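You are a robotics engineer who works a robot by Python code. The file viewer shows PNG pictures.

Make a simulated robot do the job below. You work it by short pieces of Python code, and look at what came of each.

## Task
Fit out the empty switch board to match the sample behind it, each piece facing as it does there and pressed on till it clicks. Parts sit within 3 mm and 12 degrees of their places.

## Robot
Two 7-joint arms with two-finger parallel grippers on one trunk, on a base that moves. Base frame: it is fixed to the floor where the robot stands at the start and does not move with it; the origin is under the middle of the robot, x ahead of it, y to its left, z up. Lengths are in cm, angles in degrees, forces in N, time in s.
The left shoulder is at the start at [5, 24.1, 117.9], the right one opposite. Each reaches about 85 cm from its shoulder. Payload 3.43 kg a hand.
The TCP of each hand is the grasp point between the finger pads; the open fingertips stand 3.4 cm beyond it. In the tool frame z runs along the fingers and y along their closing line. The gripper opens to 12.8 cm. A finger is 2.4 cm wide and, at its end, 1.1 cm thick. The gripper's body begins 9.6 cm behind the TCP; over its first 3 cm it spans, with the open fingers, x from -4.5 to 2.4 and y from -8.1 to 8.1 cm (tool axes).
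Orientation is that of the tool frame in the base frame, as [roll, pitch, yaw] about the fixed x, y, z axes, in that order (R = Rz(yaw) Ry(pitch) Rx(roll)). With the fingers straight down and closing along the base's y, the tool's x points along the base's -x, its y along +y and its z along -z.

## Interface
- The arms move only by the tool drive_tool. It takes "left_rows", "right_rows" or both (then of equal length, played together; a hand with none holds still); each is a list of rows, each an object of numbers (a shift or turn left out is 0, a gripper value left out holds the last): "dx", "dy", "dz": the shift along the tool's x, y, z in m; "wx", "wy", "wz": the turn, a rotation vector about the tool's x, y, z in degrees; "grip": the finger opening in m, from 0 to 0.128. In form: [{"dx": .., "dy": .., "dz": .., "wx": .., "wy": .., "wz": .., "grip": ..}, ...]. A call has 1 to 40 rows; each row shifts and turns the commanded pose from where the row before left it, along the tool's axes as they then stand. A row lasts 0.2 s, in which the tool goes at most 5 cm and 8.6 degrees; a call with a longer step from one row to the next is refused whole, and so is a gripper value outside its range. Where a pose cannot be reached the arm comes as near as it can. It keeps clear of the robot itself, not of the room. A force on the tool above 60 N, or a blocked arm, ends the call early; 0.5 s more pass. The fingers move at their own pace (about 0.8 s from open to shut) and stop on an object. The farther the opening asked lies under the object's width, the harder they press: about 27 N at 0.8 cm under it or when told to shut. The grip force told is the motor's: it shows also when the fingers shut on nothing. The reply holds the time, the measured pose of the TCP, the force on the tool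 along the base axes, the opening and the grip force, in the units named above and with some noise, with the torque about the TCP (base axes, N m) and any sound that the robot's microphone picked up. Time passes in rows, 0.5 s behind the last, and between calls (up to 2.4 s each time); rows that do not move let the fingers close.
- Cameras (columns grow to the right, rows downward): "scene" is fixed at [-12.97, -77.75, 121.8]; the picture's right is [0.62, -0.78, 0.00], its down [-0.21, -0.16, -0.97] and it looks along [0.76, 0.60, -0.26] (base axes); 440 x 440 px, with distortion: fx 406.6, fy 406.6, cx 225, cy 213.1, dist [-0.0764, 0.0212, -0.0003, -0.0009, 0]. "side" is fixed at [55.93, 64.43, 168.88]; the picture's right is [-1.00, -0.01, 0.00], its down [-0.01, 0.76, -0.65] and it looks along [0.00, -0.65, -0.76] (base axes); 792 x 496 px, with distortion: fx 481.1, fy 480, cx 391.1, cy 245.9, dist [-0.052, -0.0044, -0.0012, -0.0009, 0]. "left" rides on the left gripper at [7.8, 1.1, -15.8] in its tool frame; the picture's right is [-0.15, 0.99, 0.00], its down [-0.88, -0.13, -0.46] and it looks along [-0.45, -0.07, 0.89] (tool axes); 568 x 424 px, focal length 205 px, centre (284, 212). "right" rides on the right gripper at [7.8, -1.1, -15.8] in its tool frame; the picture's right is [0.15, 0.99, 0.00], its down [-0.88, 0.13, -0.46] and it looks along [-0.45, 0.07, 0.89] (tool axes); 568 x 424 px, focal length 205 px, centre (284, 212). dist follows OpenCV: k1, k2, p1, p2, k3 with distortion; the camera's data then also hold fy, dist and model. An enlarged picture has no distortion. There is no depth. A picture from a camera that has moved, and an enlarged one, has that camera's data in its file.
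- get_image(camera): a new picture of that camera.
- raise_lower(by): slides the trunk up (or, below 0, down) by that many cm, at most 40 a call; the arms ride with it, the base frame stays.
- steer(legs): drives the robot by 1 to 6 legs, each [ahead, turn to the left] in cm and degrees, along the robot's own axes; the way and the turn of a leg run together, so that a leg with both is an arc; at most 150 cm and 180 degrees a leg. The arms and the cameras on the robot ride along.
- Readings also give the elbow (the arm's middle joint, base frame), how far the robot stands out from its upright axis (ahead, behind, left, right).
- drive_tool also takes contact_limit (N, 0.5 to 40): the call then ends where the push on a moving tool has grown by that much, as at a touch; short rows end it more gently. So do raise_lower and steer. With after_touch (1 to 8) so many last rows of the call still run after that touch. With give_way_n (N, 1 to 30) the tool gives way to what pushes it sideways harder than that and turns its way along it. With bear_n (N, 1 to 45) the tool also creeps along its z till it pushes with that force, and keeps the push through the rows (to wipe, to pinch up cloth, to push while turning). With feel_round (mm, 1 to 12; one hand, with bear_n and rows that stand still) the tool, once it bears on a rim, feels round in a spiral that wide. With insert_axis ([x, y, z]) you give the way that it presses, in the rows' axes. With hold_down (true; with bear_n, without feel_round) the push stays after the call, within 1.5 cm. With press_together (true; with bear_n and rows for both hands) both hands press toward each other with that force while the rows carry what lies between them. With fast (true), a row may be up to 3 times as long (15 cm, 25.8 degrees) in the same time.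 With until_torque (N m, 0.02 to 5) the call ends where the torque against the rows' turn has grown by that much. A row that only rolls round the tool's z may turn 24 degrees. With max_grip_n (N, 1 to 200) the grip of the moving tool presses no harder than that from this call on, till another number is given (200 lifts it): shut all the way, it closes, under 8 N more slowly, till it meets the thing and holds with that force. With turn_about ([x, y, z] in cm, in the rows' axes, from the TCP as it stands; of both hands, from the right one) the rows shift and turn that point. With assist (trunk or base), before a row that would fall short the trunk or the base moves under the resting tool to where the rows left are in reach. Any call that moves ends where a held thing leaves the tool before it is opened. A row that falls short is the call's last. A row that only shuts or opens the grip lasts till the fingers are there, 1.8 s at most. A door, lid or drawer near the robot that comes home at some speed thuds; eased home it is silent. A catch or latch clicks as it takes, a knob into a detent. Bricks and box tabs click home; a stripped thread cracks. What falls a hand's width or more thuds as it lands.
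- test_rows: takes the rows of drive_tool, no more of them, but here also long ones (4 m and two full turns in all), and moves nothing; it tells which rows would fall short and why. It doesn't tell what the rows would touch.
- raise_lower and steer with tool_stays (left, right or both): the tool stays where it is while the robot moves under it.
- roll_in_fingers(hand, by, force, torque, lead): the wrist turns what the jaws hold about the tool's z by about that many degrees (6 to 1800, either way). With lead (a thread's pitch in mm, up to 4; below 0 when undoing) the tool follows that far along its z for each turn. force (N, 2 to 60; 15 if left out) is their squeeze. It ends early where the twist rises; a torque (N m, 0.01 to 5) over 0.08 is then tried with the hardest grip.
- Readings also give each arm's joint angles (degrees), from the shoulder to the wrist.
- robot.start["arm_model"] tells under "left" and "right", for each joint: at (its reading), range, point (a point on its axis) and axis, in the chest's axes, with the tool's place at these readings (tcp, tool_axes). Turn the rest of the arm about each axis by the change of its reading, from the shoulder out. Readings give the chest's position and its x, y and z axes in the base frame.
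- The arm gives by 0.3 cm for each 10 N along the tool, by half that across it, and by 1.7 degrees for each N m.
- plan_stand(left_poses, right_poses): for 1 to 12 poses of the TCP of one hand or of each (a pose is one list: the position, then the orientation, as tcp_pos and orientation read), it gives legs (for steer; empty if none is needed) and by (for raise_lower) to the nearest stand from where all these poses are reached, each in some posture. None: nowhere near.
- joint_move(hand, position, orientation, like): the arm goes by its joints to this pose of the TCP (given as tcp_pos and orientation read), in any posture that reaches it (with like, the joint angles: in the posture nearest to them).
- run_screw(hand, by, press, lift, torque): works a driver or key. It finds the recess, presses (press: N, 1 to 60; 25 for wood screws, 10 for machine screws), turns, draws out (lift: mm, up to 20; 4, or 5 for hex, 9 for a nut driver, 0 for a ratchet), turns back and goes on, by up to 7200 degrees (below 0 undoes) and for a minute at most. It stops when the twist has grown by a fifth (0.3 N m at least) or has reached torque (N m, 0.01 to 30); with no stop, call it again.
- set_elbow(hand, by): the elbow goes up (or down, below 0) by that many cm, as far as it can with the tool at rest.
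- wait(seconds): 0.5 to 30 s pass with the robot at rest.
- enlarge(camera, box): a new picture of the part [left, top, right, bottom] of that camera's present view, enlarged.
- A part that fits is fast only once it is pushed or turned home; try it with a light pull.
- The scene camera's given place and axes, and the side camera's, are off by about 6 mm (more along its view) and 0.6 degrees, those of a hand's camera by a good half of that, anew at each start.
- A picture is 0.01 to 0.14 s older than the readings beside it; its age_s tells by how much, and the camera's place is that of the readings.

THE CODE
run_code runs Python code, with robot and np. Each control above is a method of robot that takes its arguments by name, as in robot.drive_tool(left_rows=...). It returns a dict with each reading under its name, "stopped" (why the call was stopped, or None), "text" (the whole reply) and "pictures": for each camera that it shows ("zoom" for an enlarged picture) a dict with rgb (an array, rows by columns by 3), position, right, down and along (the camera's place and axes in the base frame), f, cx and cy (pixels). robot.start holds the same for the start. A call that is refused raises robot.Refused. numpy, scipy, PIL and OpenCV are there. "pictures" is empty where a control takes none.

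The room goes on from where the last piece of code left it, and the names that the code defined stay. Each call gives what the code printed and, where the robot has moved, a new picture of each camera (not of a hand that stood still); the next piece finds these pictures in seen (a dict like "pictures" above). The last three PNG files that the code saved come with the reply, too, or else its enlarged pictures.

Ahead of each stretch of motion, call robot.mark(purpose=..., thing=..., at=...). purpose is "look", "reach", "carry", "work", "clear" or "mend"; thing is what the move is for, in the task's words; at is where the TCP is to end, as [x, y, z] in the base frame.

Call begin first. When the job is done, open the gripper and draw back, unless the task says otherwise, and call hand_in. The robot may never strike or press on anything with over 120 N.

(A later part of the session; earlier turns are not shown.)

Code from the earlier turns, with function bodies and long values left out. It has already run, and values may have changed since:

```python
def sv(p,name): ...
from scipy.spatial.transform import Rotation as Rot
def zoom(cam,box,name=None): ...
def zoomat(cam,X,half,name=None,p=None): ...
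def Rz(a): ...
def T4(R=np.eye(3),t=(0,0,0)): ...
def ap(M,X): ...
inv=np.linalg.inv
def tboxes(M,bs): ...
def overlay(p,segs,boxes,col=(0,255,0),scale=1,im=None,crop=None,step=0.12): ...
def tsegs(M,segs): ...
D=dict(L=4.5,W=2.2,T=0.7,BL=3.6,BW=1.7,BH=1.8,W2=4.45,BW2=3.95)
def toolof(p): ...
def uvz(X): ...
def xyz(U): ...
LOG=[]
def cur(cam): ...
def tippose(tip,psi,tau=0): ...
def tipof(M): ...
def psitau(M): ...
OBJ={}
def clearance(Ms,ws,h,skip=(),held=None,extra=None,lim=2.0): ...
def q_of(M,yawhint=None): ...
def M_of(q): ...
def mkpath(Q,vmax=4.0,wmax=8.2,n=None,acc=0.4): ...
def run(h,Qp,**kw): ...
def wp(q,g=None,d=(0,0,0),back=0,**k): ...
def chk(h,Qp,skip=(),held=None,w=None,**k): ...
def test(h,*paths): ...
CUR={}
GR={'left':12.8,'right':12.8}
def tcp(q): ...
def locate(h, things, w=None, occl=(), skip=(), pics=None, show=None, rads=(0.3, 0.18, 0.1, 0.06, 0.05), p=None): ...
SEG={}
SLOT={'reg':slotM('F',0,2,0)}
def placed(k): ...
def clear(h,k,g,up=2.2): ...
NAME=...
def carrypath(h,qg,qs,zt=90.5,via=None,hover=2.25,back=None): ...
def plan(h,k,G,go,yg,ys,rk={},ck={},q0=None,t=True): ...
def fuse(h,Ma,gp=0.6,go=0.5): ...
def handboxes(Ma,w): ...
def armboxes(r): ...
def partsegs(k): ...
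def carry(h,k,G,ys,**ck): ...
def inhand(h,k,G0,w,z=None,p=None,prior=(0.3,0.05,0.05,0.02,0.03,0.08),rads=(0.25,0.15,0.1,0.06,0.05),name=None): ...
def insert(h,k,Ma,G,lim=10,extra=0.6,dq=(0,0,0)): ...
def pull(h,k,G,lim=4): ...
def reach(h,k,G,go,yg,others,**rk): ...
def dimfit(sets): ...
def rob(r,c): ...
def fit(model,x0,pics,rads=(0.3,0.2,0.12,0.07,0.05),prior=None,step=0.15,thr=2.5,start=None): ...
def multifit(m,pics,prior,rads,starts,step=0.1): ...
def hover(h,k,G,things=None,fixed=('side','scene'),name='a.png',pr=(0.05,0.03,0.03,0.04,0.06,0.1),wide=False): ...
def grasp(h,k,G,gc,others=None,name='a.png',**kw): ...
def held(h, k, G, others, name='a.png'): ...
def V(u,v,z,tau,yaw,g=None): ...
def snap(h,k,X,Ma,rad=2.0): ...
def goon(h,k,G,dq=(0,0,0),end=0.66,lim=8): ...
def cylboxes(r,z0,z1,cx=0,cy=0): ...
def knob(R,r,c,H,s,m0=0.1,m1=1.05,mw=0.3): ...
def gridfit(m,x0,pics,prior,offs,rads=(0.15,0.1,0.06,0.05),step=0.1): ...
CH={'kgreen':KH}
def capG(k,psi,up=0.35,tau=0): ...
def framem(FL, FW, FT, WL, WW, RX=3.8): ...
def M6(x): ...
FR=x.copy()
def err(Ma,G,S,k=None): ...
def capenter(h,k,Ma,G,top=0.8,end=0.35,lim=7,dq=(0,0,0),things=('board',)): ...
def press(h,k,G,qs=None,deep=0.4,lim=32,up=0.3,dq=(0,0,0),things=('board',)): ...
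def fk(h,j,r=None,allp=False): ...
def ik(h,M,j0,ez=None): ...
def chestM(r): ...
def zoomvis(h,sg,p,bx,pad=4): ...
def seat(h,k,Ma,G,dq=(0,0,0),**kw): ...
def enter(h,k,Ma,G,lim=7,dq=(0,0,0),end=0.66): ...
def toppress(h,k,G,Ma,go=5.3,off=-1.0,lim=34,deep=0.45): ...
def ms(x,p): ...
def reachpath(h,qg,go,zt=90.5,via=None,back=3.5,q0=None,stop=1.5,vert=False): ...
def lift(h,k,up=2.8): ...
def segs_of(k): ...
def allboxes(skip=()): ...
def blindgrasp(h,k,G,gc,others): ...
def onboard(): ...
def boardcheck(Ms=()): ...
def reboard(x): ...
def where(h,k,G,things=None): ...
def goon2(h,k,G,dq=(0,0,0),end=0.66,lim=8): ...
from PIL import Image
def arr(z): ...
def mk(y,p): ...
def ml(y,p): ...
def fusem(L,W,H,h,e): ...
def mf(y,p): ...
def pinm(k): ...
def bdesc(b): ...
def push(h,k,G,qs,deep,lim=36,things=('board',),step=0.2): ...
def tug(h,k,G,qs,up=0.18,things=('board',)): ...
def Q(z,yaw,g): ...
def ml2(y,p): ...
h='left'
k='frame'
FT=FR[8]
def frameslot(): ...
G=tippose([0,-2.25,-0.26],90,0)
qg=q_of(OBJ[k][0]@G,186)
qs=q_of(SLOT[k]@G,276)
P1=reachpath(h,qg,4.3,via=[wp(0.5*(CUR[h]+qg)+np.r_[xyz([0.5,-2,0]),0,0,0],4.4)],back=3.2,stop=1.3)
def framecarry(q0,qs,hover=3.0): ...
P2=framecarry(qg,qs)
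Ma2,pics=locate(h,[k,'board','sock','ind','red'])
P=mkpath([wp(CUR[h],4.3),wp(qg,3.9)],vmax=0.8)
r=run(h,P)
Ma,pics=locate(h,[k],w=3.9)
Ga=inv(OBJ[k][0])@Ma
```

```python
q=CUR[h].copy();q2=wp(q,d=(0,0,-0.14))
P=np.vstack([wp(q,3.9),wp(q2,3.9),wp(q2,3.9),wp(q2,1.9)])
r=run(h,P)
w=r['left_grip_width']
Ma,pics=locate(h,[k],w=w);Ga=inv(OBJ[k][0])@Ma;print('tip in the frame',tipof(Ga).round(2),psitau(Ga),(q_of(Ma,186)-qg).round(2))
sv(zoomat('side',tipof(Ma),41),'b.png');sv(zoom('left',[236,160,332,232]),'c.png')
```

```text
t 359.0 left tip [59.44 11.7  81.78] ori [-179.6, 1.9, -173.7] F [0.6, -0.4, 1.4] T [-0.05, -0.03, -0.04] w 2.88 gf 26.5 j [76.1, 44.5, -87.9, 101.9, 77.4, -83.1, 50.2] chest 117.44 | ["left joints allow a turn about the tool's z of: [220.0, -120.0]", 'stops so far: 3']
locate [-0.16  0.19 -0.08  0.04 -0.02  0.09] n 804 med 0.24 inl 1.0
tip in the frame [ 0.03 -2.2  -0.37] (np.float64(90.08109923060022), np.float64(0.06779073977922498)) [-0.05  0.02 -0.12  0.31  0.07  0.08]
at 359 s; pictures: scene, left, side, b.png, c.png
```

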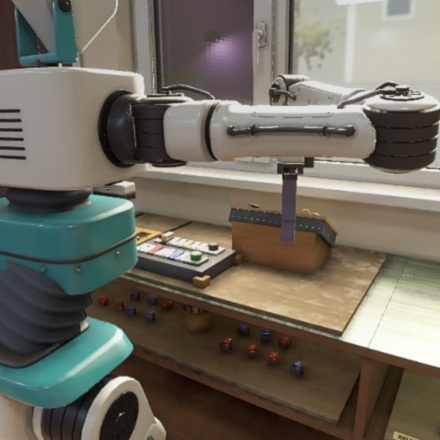

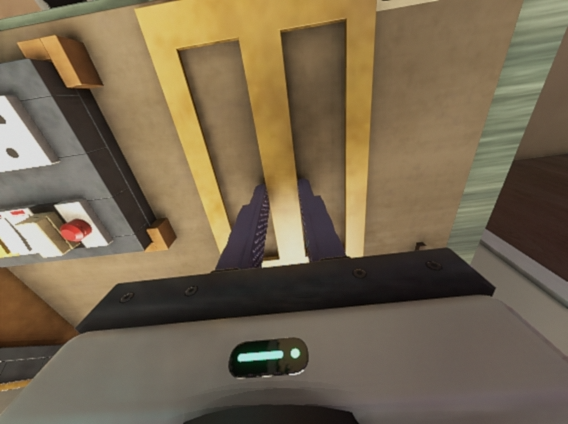

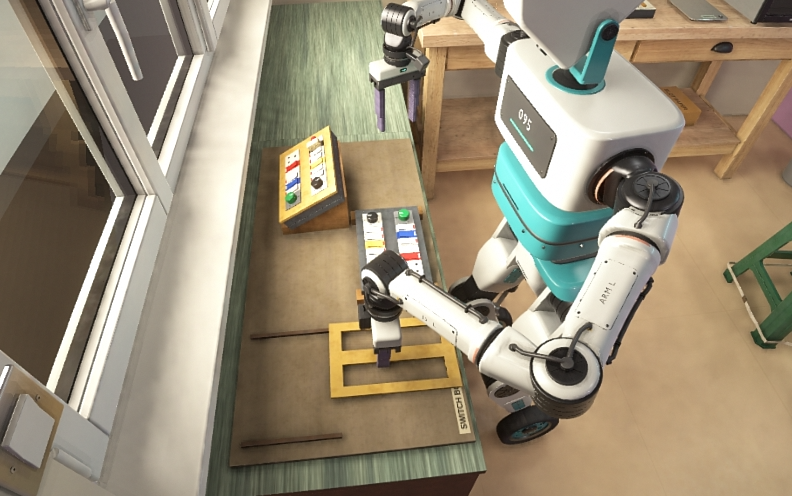

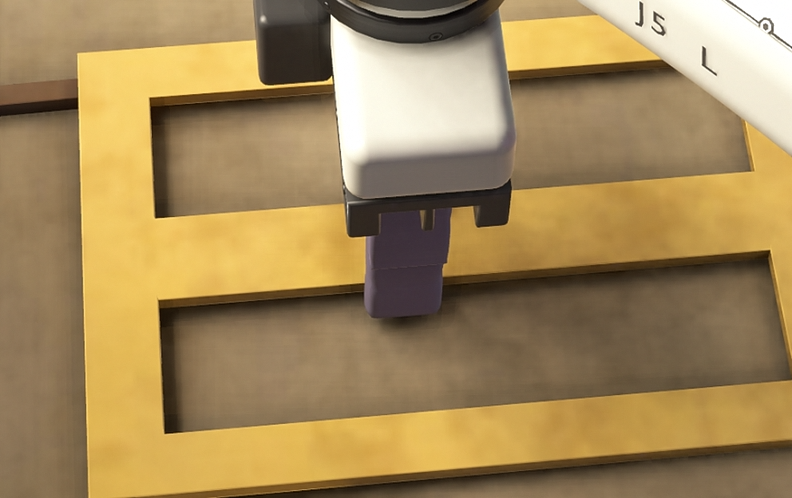

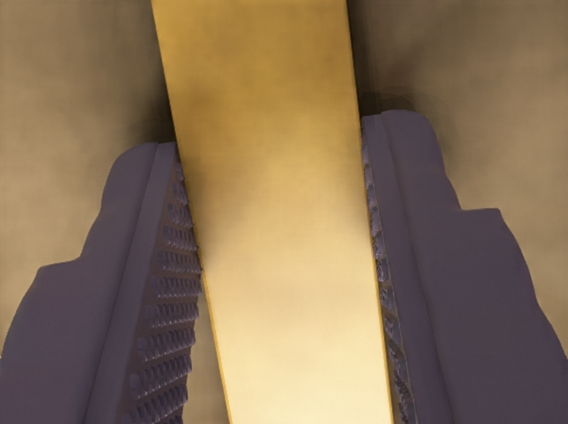

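```python
Gm=Ga.copy();fuse(h,Ma,0.8,0.5)
qs=q_of(SLOT[k]@Gm,276);P2=framecarry(CUR[h],qs,hover=3.1)
c=chk(h,P2,skip=(k,'mat'),held=tboxes(inv(Gm),OBJ[k][1]),w=2.9)
robot.mark(purpose='carry',thing=NAME[k],at=tcp(qs))
r=run(h,P2)
p=cur(h);Image.fromarray(p['rgb']).resize((1136,848)).save('c.png')
```

```text
actual-believed uvz [-0.04  0.03  0.02] rpy [0.31 0.07 0.08]
20 rows; clearance {'sample': (1.27, 19.0), 'fuse': (0.97, 20.0), 'kblack': (1.42, 20.0), 'kgreen': (1.42, 20.0), 'lens': (1.29, 20.0), 'w1': (1.94, 20.0), 'w2': (1.94, 20.0), 'ind': (1.88, 20.0), 'w3': (1.94, 20.0), 'red': (1.94, 20.0), 'w4': (1.94, 20.0), 'yel': (1.94, 20.0), 'w5': (1.94, 20.0), 'fh': (1.94, 20.0), 'w6': (1.94, 20.0), 'blue': (1.94, 20.0)} reach 43.1
t 363.4 left tip [ 54.77 -12.76  87.92] ori [-179.9, -0.1, -84.3] F [-0.3, -0.5, -1.9] T [0.04, 0.01, -0.01] w 2.88 gf 26.9 j [79.8, 7.7, -84.0, 97.1, 80.4, -95.7, 170.3] chest 117.4 | ["left joints allow a turn about the tool's z of: [340.0, 0.0]", 'stops so far: 3']
at 363 s; pictures: scene, left, side, c.png
```

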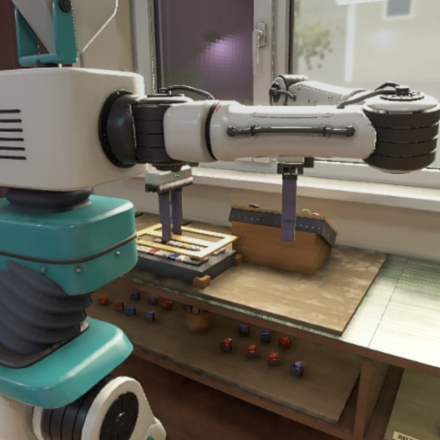

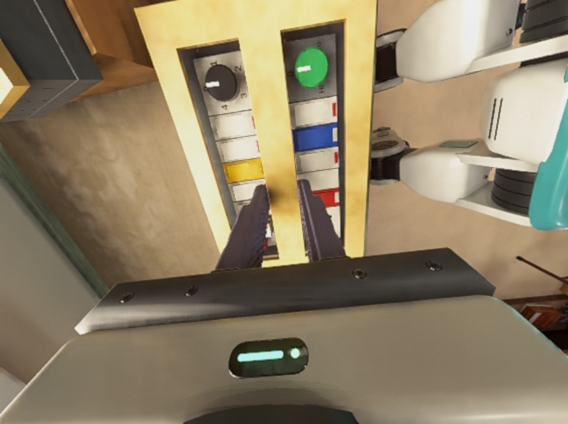

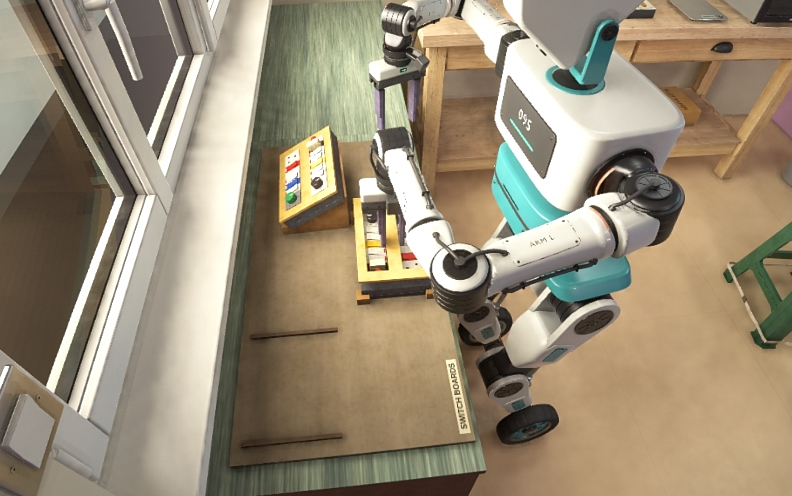

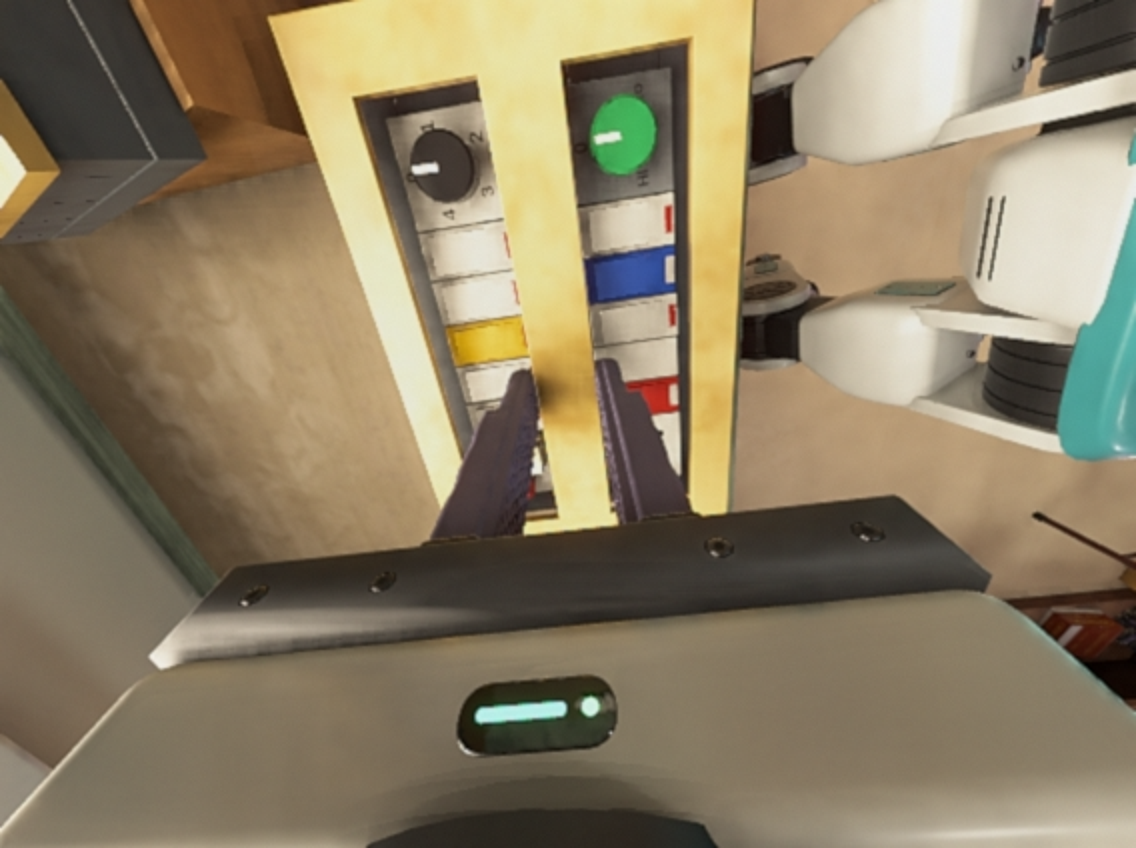

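```python
print(robot.start['arm_model']['left'])
TF=['reg','dim','w1','w2','w3','blue','yel','w6','kgreen','kblack','red']
def fmeas(G,fixed=True,name='a.png',pr=(0.05,0.05,0.05,0.3,0.3,0.2)):
    r=LOG[-1];w=r['left_grip_width'];p=cur('left');sg,bx=SEG['frame'],OBJ['frame'][1]
    Ma,pics=locate('left',TF,w=w,skip=('frame',),occl=tboxes(toolof(p)@inv(G),bx),p=p)
    C=Ma@inv(toolof(p));zs=[]
    for b in([130,0,264,100],[255,0,389,100],[160,90,294,190],[255,90,389,190],[190,180,324,280],[260,180,394,280]):
        z=zoom('left',b);z['dn']=np.r_[ap(C,z['position'])-z['position'],Rot.from_matrix(C[:3,:3]).as_rotvec(degrees=True)];zs.append(z)
    P0=inv(G);c=np.array([0,0,3.3]);oc=handboxes(Ma,w)[:5]+allboxes(('frame',));oc2=handboxes(Ma,w)+allboxes(('frame',))+armboxes(r)
    def Mx(y): R=Rot.from_rotvec(np.radians(y[3:])).as_matrix();return T4(R,c-R@c+y[:3])@P0
    m=lambda y,p_:(tsegs(Ma@Mx(y),sg),tboxes(Ma@Mx(y),bx)+(oc if p_['cam']=='left' else oc2))
    x,info=fit(m,np.zeros(6),zs,rads=(0.2,0.1,0.06,0.05),prior=pr,step=0.25);print('hand cam',x.round(2),info)
    G2=inv(Mx(x));frep(Ma@inv(G2))
    fx=[zoom('scene',[125,215,185,275]),zoom('scene',[180,215,240,275]),zoom('side',[345,190,440,250]),zoom('side',[345,240,440,300])]
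    if fixed:
        x2,info=fit(m,np.zeros(6),zs+fx,rads=(0.15,0.08,0.05),prior=pr,step=0.25,start=x);print('all cams',x2.round(2),info);frep(Ma@Mx(x2))
    ims=[]
    for z in zs[:4]+fx[:2]:
        try: ims.append(overlay(z,*m(x,z),scale=1))
        except ValueError: pass
    o=Image.new('RGB',(568*3,440*2))
    for i,im in enumerate(ims): o.paste(im if isinstance(im,Image.Image) else Image.fromarray(im),(568*(i//2 if i<4 else 2),440*(i%2)))
    o.save(name)
    return Ma,G2,zs,fx
def frep(F):
    S=SLOT['frame'];E=inv(S)@F
    # reported in bench axes: the slot's x is -u and its y is -v
    out=[]
    for y in(10.18,-2.25,-10.18):
        b=ap(E,[0,y,-FT])-[0,y,-FT];out.append(np.array([-b[0],-b[1],b[2]]).round(2))
    e=Rot.from_matrix(E[:3,:3]).as_euler('xyz',degrees=True)
    print('frame against seat (du,dv,dz): -v end',out[0],'grip',out[1],'+v end',out[2],'rpy',e.round(2));return out,e
Ma,G2,zs,fx=fmeas(Gm)
```

```text
{'at': [124.22, 12.78, -89.6, 90.23, 123.6, -97.38, 79.79], 'range': [[-66.0, 170.0], [-23.0, 147.0], [-147.0, 147.0], [2.0, 144.0], [-164.0, 164.0], [-115.0, 115.0], [-172.0, 172.0]], 'point': [[5.0, 17.68, 0.0], [5.0, 24.12, 0.0], [12.5, 26.17, 5.1], [30.36, 29.02, 17.26], [33.66, 20.08, 19.59], [37.24, 0.17, 22.2], [37.24, 0.17, 16.7]], 'axis': [[0.0, -1.0, 0.0], [-0.5624, 0.0, 0.8269], [-0.8064, -0.2212, -0.5485], [0.5637, -0.0068, -0.826], [-0.1756, 0.9761, -0.1279], [-0.9842, -0.1771, -0.0003], [-0.0002, -0.0005, 1.0]], 'slides': [False, False, False, False, False, False, False], 'tcp': [37.24, 0.18, -1.4], 'tool_axes': [[-1.0, 0.0001, -0.0002], [0.0001, 1.0, 0.0005], [0.0002, 0.0005, -1.0]]}
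locate [ 0.13 -0.08 -0.06 -0.02 -0.   -0.02] n 791 med 0.54 inl 1.0
hand cam [-0.02  0.01 -0.01  0.26  0.16  0.05] {'n': 880, 'tot': 886, 'med': 0.4, 'inl': 0.94, 'good': 826}
frame against seat (du,dv,dz): -v end [-0.04 -0.02  3.06] grip [ 0.06 -0.02  3.01] +v end [ 0.12 -0.02  2.98] rpy [ 0.22  0.01 -0.46]
all cams [-0.03  0.02 -0.04  0.34  0.17  0.02] {'n': 2368, 'tot': 2428, 'med': 0.33, 'inl': 0.87, 'good': 2059}
frame against seat (du,dv,dz): -v end [-0.04 -0.01  3.09] grip [ 0.06 -0.02  3.04] +v end [ 0.11 -0.02  3.01] rpy [ 0.23  0.09 -0.43]
at 363 s; pictures: a.png
```

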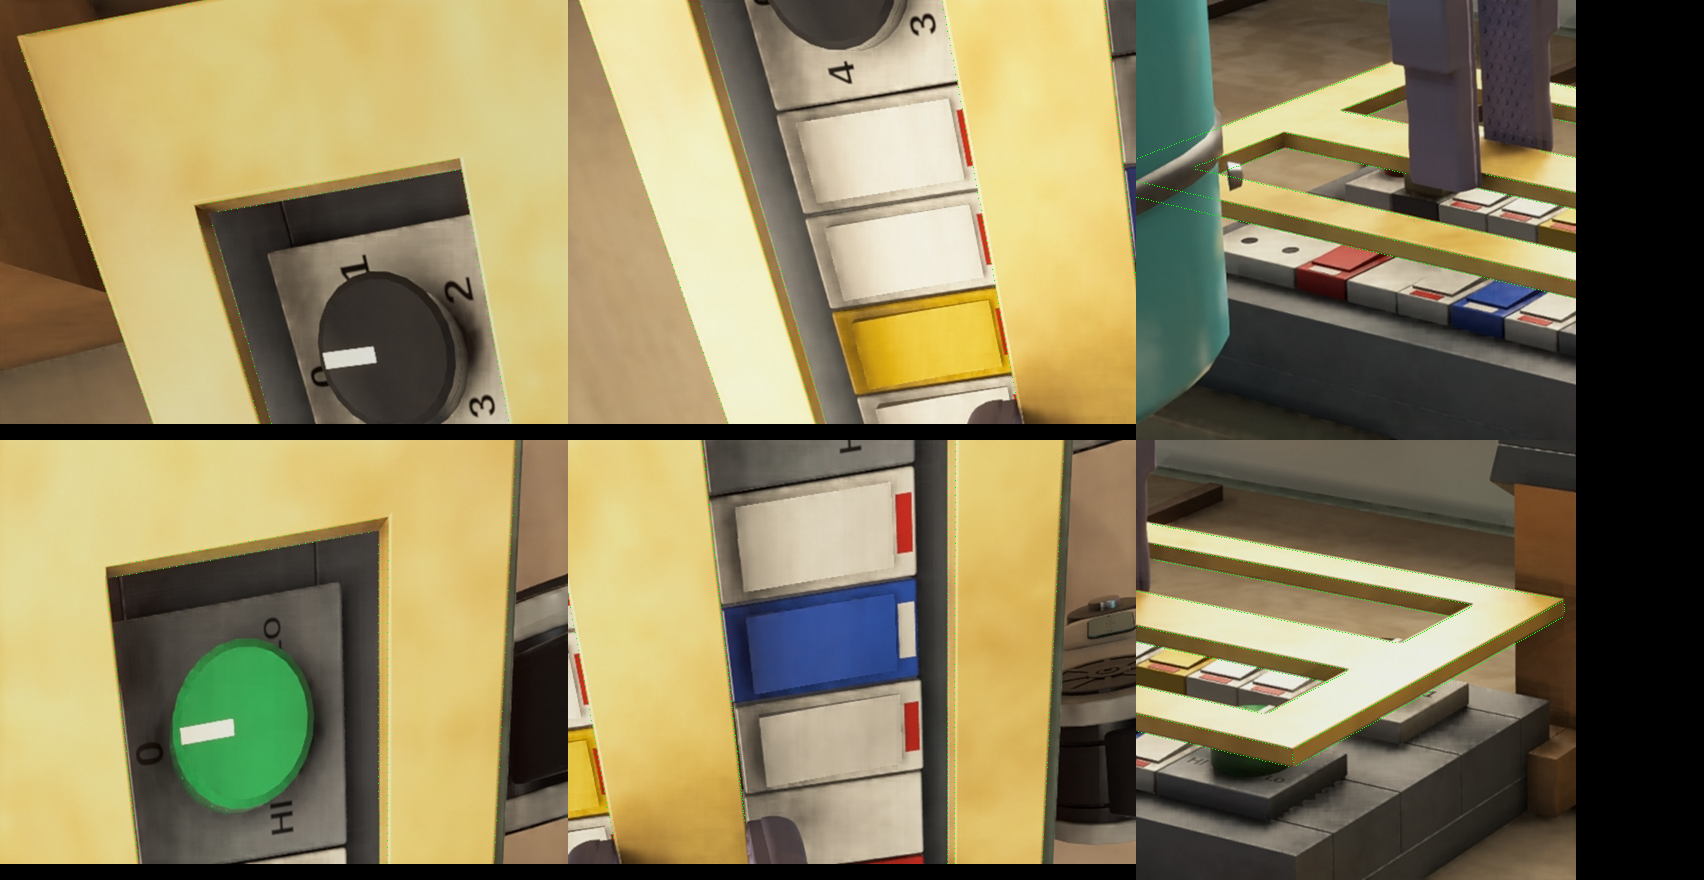

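```python
Gm=G2
def fq(dz,tilt=0,du=0,dv=0,dyaw=0,G=None):
    # tool pose with the frame dz over its seat at the grip, the -v end lower by tilt
    G=Gm if G is None else G;c=np.array([0,-2.25,-FT]);R=Rot.from_euler('xz',[-tilt,dyaw],degrees=True).as_matrix()
    F=SLOT['frame']@T4(R,c-R@c+[-du,-dv,dz]);return q_of(F@G,276)
CUR[h]=q_of(Ma,276)
frep(M_of(fq(1.3,1.2))@inv(Gm))
P=mkpath([wp(CUR[h]),fq(2.5,0.6),fq(1.3,1.2)],vmax=0.55)
test(h,P)
r=run(h,P,contact_limit=6)
Ma,G2,zs,fx=fmeas(Gm,pr=(0.03,0.03,0.03,0.15,0.15,0.1))
```

```text
frame against seat (du,dv,dz): -v end [0.   0.   1.04] grip [ 0.  -0.   1.3] +v end [ 0.   -0.    1.47] rpy [-1.2 -0.   0. ]
TEST: every row is in reach
t 364.9 left tip [ 54.62 -12.72  86.34] ori [-179.8, 1.5, -83.6] F [-0.4, -0.5, -1.6] T [0.04, 0.03, 0.01] w 2.88 gf 26.6 j [79.4, 6.5, -86.6, 96.0, 79.3, -94.8, 171.2] chest 117.39 | ["left joints allow a turn about the tool's z of: [340.0, -10.0]", 'stops so far: 3']
locate [-0.08  0.06 -0.08  0.   -0.01  0.1 ] n 905 med 0.63 inl 1.0
hand cam [ 0.    0.    0.01 -0.02  0.    0.01] {'n': 884, 'tot': 884, 'med': 0.33, 'inl': 0.91, 'good': 801}
frame against seat (du,dv,dz): -v end [-0.02 -0.04  1.1 ] grip [-0.04 -0.05  1.39] +v end [-0.05 -0.05  1.58] rpy [-1.33  0.18  0.07]
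all cams [ 0.   -0.   -0.02 -0.02 -0.02 -0.02] {'n': 2361, 'tot': 2421, 'med': 0.3, 'inl': 0.92, 'good': 2179}
frame against seat (du,dv,dz): -v end [-0.01 -0.04  1.13] grip [-0.03 -0.05  1.42] +v end [-0.05 -0.05  1.61] rpy [-1.36  0.17  0.09]
at 365 s; pictures: scene, left, side, a.png
```

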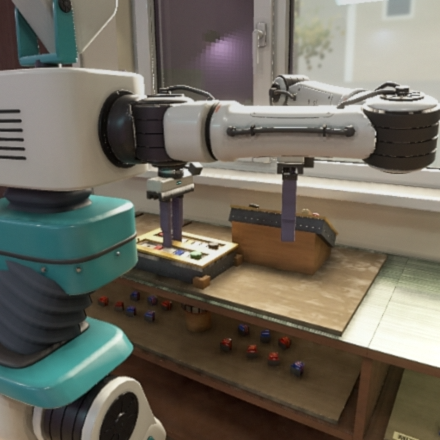

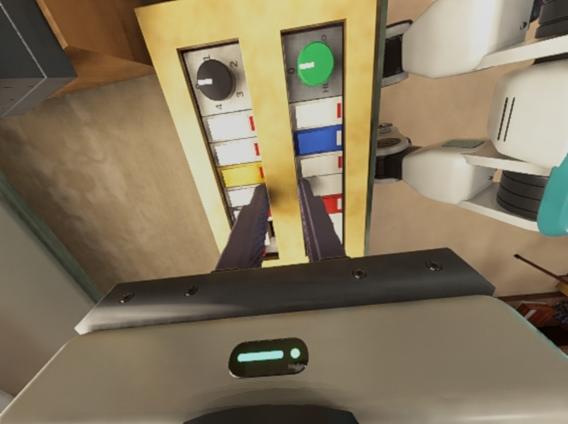

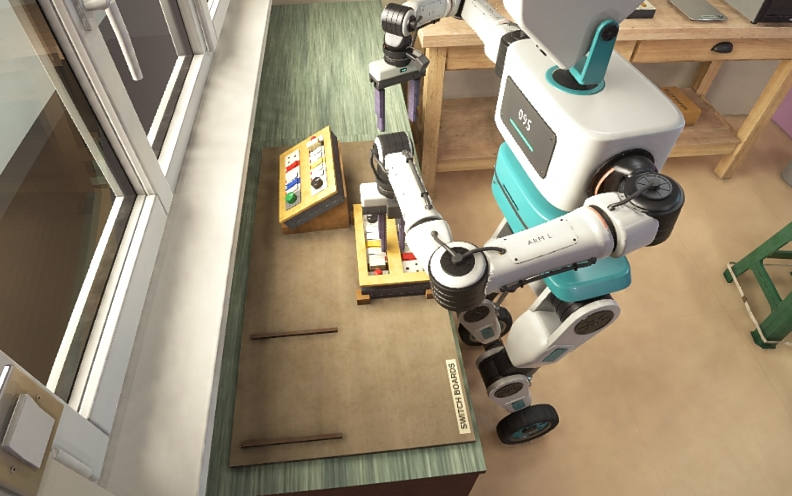

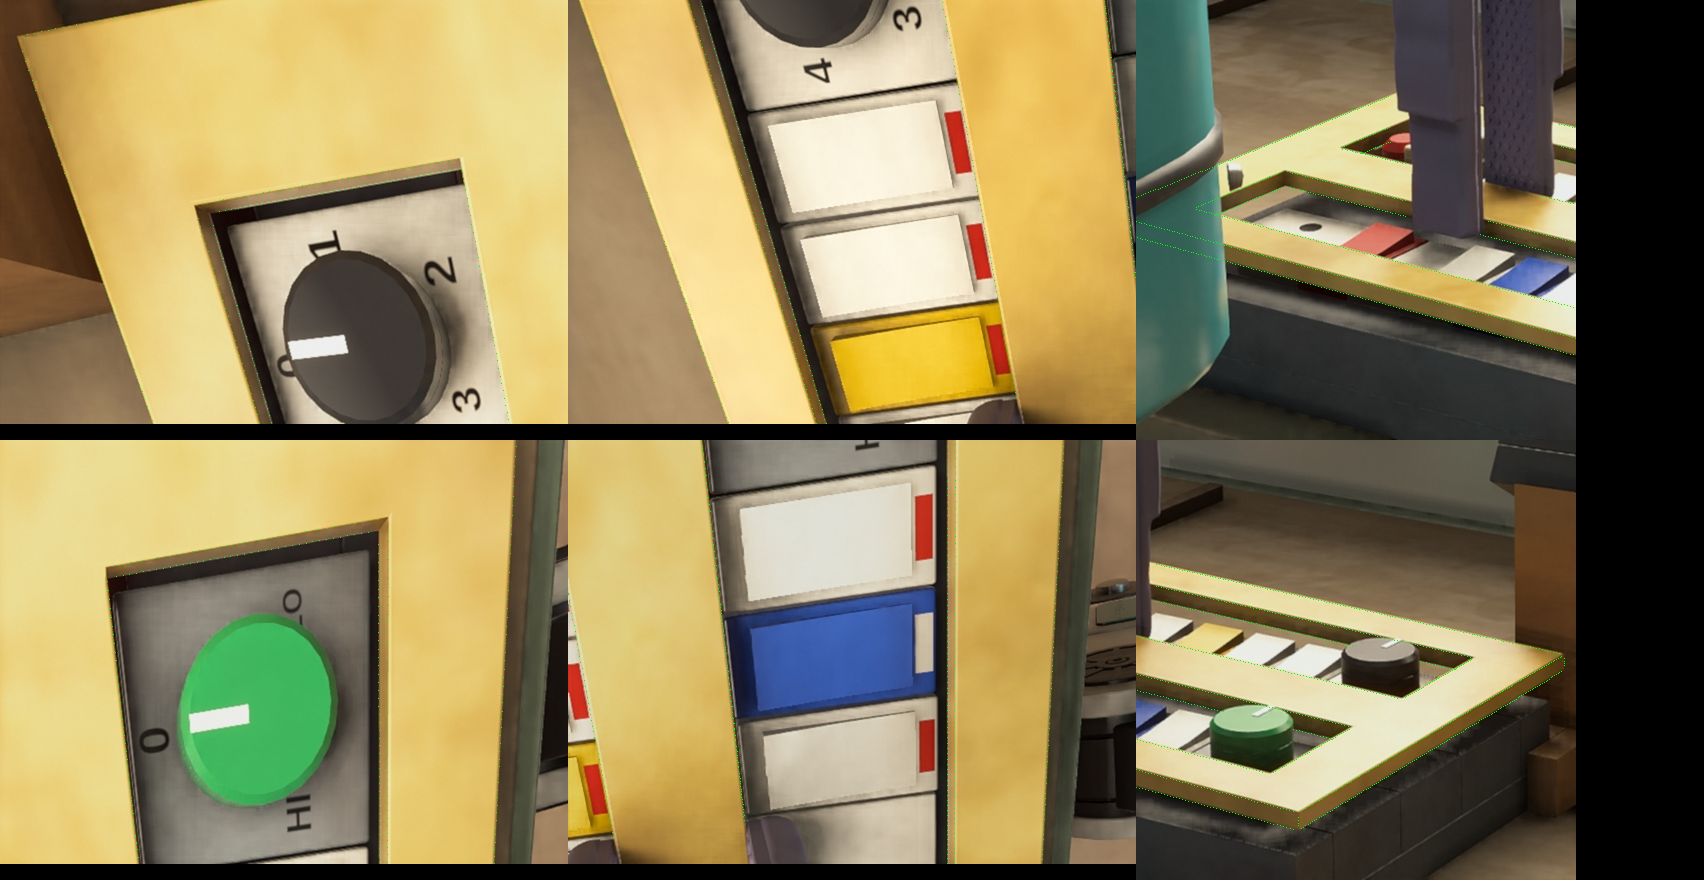

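```python
Gm=G2;q=CUR[h].copy();qa=q_of(Ma,276);print((qa-q).round(2))
off=np.r_[(qa-q)[:2]*0.8,(qa-q)[2],0,0,0]
P=np.array([q]+[fq(z,1.2)-off for z in(1.22,1.05,0.92,0.82,0.76)])
r=run(h,P,contact_limit=5)
Ma,G2,zs,fx=fmeas(Gm,pr=(0.03,0.03,0.03,0.15,0.3,0.1))
```

```text
[-0.03 -0.05  0.1   0.19  0.13  0.08]
t 366.1 left tip [ 54.49 -12.63  85.83] ori [-179.8, 1.6, -83.6] F [-1.2, 1.2, 0.6] T [0.04, -0.05, 0.0] w 2.88 gf 26.9 j [78.9, 6.5, -87.0, 95.9, 78.7, -94.3, 171.1] chest 117.39 | ["left joints allow a turn about the tool's z of: [340.0, -10.0]", 'stops so far: 3']
locate [ 0.2   0.   -0.14 -0.    0.01  0.05] n 855 med 0.61 inl 1.0
hand cam [-0.   -0.   -0.   -0.01  0.01 -0.01] {'n': 883, 'tot': 883, 'med': 0.3, 'inl': 0.95, 'good': 838}
frame against seat (du,dv,dz): -v end [-0.04 -0.03  0.52] grip [-0.07 -0.03  0.81] +v end [-0.08 -0.03  1.  ] rpy [-1.36  0.19  0.11]
all cams [-0.01  0.   -0.03  0.02 -0.02 -0.03] {'n': 2255, 'tot': 2309, 'med': 0.31, 'inl': 0.94, 'good': 2119}
frame against seat (du,dv,dz): -v end [-0.04 -0.02  0.54] grip [-0.07 -0.03  0.85] +v end [-0.08 -0.03  1.04] rpy [-1.4   0.22  0.12]
at 366 s; pictures: scene, left, side, a.png
```

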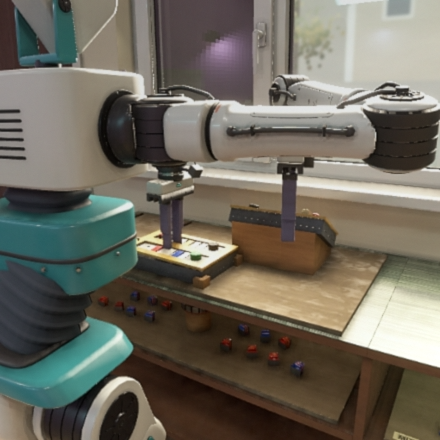

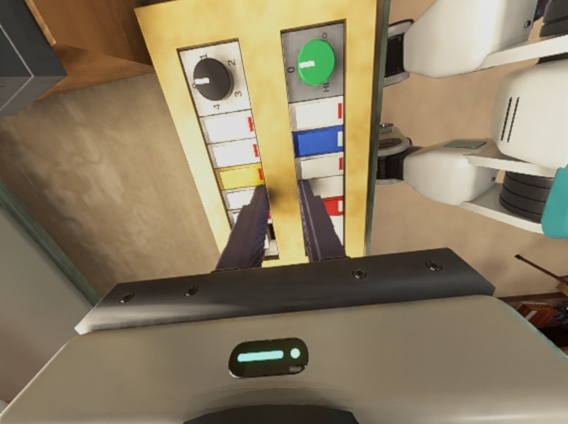

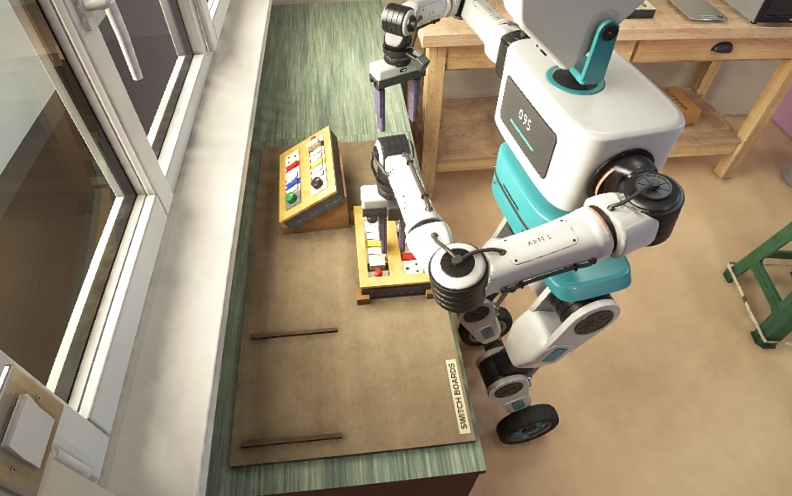

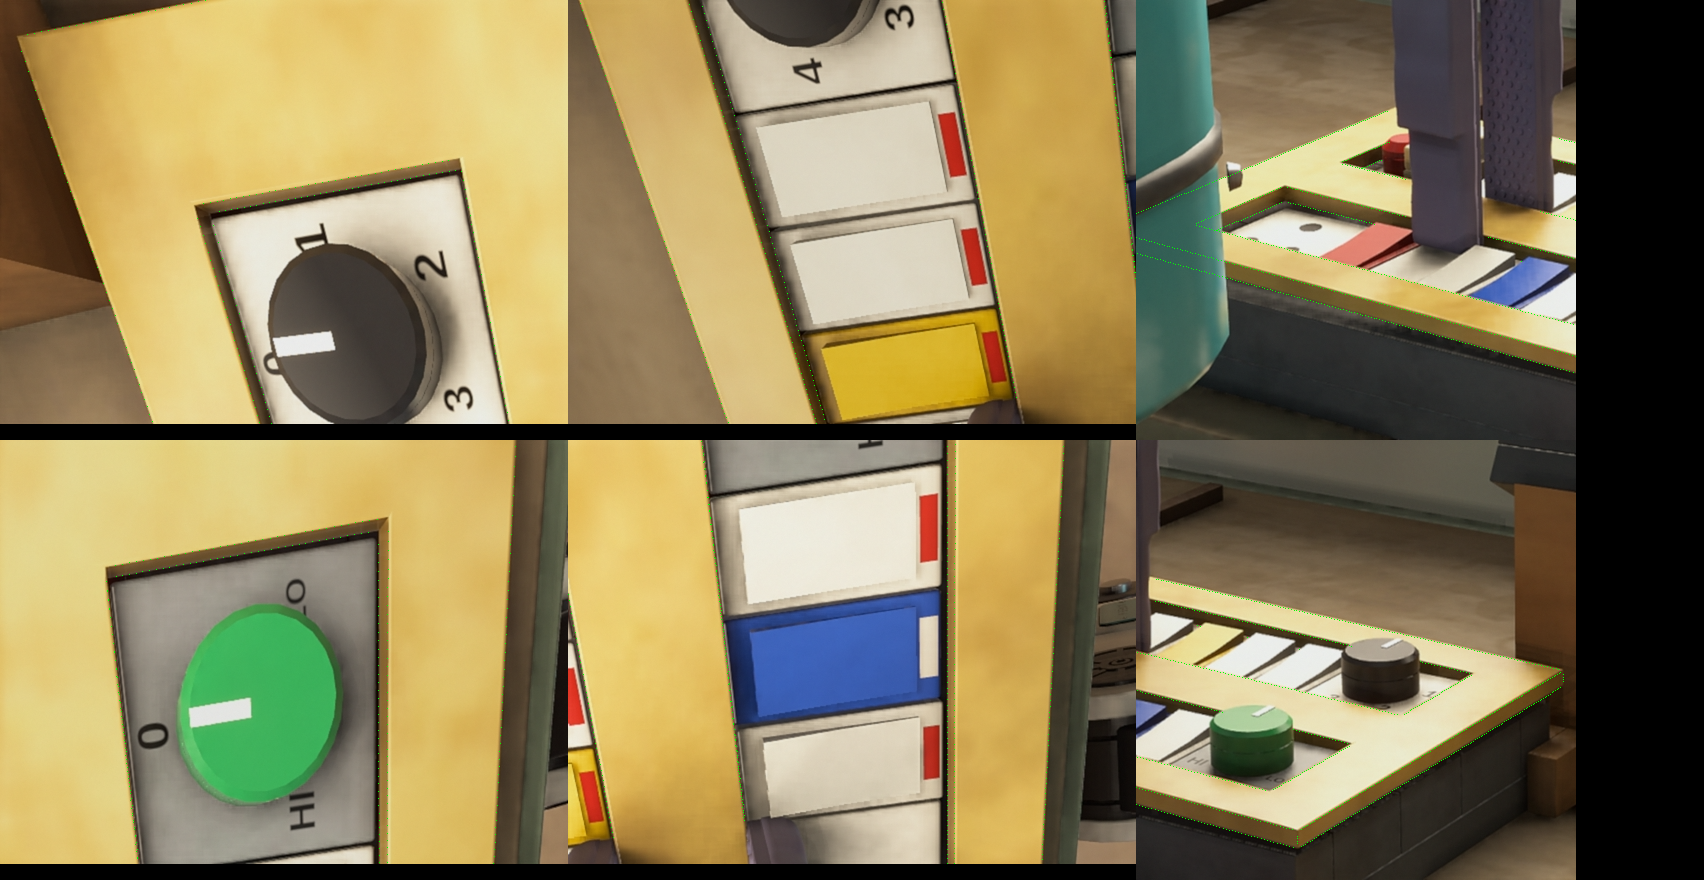

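```python
q=CUR[h].copy()
P=np.array([q,wp(q,d=xyz([0.05,0.0,0.04])),wp(q,d=xyz([0.08,0.01,0.03]))])
r=run(h,P,contact_limit=5)
Ma,G2,zs,fx=fmeas(Gm,pr=(0.03,0.03,0.03,0.15,0.3,0.1),fixed=False)
```

```text
t 366.7 left tip [ 54.51 -12.62  85.84] ori [-179.9, 1.5, -83.7] F [-2.1, -0.7, 1.3] T [-0.03, 0.01, -0.03] w 2.88 gf 26.7 j [78.9, 6.6, -86.9, 95.8, 78.8, -94.3, 170.9] chest 117.39 | ["left joints allow a turn about the tool's z of: [340.0, -10.0]", 'stops so far: 3']
locate [ 0.2   0.   -0.14 -0.    0.01  0.04] n 860 med 0.6 inl 1.0
hand cam [-0.   -0.   -0.   -0.01  0.01 -0.02] {'n': 883, 'tot': 883, 'med': 0.3, 'inl': 0.95, 'good': 837}
frame against seat (du,dv,dz): -v end [-0.04 -0.01  0.54] grip [-0.04 -0.01  0.82] +v end [-0.04 -0.02  1.  ] rpy [-1.29  0.05 -0.  ]
at 367 s; pictures: scene, side, a.png
```

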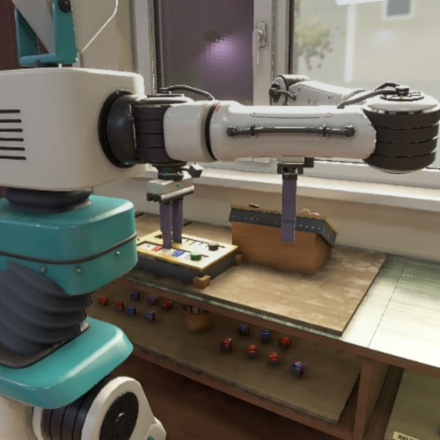

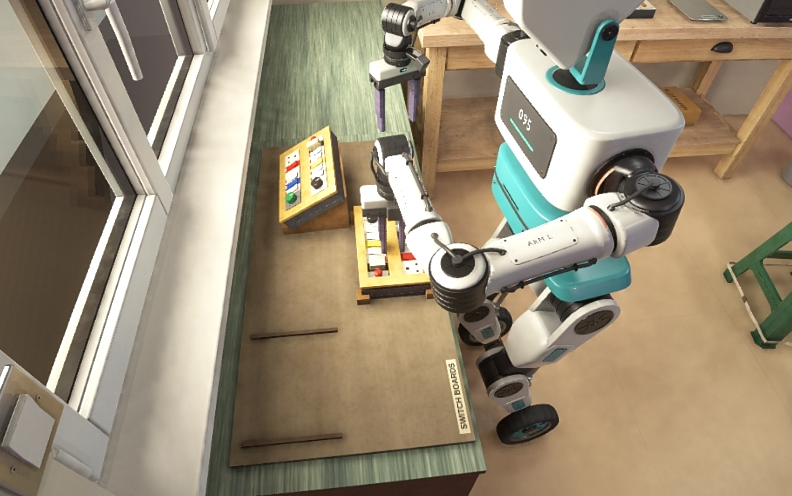

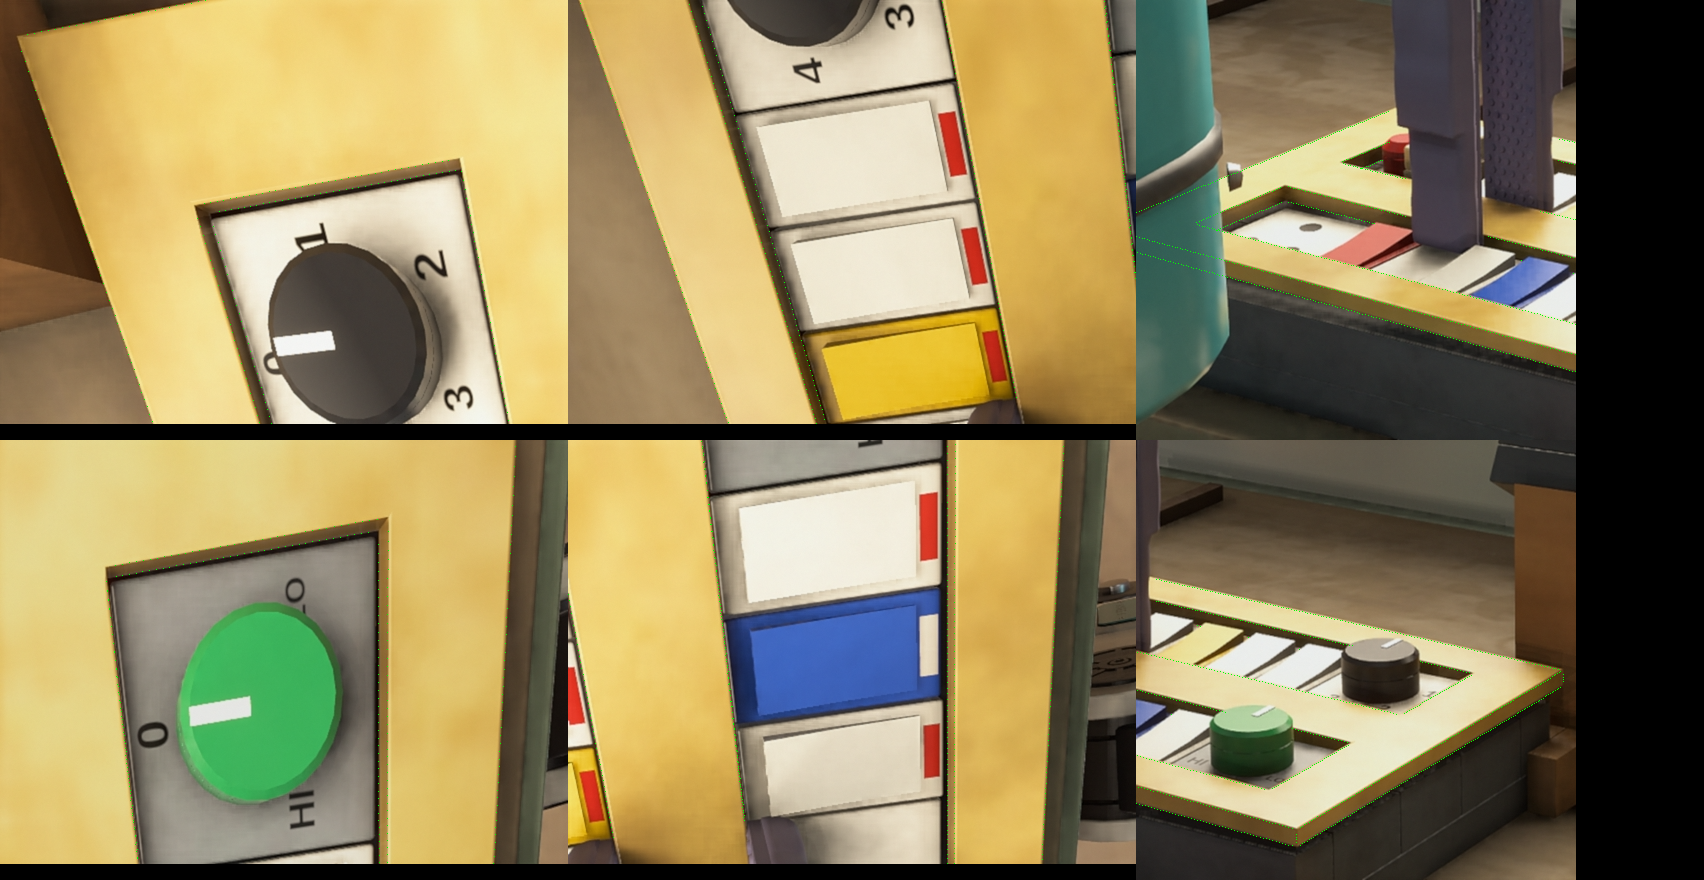

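```python
q=CUR[h].copy()
P=np.array([wp(q,GR[h]),wp(q,3.4),wp(q,3.4,d=(0,0,0.08)),wp(q,3.4,d=(0,0,0.12))])
r=run(h,P)
def fcheck(dz0=0.0,name='a.png',tiles=None):
    r=LOG[-1];w=r['left_grip_width'];p=cur('left');sg,bx=SEG['frame'],OBJ['frame'][1];S=SLOT['frame']
    Ma,pics=locate('left',TF,w=w,skip=('frame',),occl=tboxes(S,bx),p=p)
    C=Ma@inv(toolof(p));zs=[]
    for b in tiles or([130,0,264,100],[255,0,389,100],[160,90,294,190],[255,90,389,190],[190,180,324,280],[260,180,394,280]):
        z=zoom('left',b);z['dn']=np.r_[ap(C,z['position'])-z['position'],Rot.from_matrix(C[:3,:3]).as_rotvec(degrees=True)];zs.append(z)
    fx=[zoom('scene',[125,215,185,275]),zoom('scene',[180,215,240,275]),zoom('side',[345,190,440,250]),zoom('side',[345,240,440,300])]
    oc=handboxes(Ma,w)[:5]+allboxes(('frame',));oc2=handboxes(Ma,w)+allboxes(('frame',))+armboxes(r)
    Mx=lambda y:S@T4(Rot.from_rotvec(np.radians(y[3:])).as_matrix(),y[:3])
    m=lambda y,p_:(tsegs(Mx(y),sg),tboxes(Mx(y),bx)+(oc if p_['cam']=='left' else oc2))
    x,info=multifit(m,zs+fx,(0.2,0.2,1,2,2,0.5),(0.2,0.1,0.06,0.05),[(0,0,0),(0,0,0.4),(0,0,0.74)],step=0.25);print(x.round(2),info);frep(Mx(x))
    o=Image.new('RGB',(568*3,440*2));ims=[]
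    for z in zs[:4]+fx[:2]:
        try: ims.append(overlay(z,*m(x,z),scale=1))
        except ValueError: pass
    for i,im in enumerate(ims): o.paste(im if isinstance(im,Image.Image) else Image.fromarray(im),(568*(i//2 if i<4 else 2),440*(i%2)))
    o.save(name);return Ma,Mx(x)
Ma,F=fcheck()
```

```text
t 368.1 left tip [ 54.84 -12.59  85.86] ori [-179.8, 1.5, -83.3] F [-0.1, -0.7, 0.5] T [-0.01, -0.01, 0.01] w 3.41 gf 0.1 j [78.9, 6.7, -86.8, 95.8, 78.8, -94.3, 171.3] chest 117.38 | ["left joints allow a turn about the tool's z of: [340.0, -10.0]", 'stops so far: 3']
locate [ 0.15 -0.02 -0.05 -0.02  0.01  0.01] n 1065 med 0.54 inl 1.0
[-0.01  0.02  0.11  0.05  0.01  0.01] {'n': 2165, 'tot': 2223, 'med': 0.28, 'inl': 0.92, 'good': 2002}
frame against seat (du,dv,dz): -v end [ 0.01 -0.02  0.12] grip [ 0.01 -0.02  0.11] +v end [ 0.01 -0.02  0.1 ] rpy [0.05 0.01 0.01]
at 368 s; pictures: scene, left, side, a.png
```

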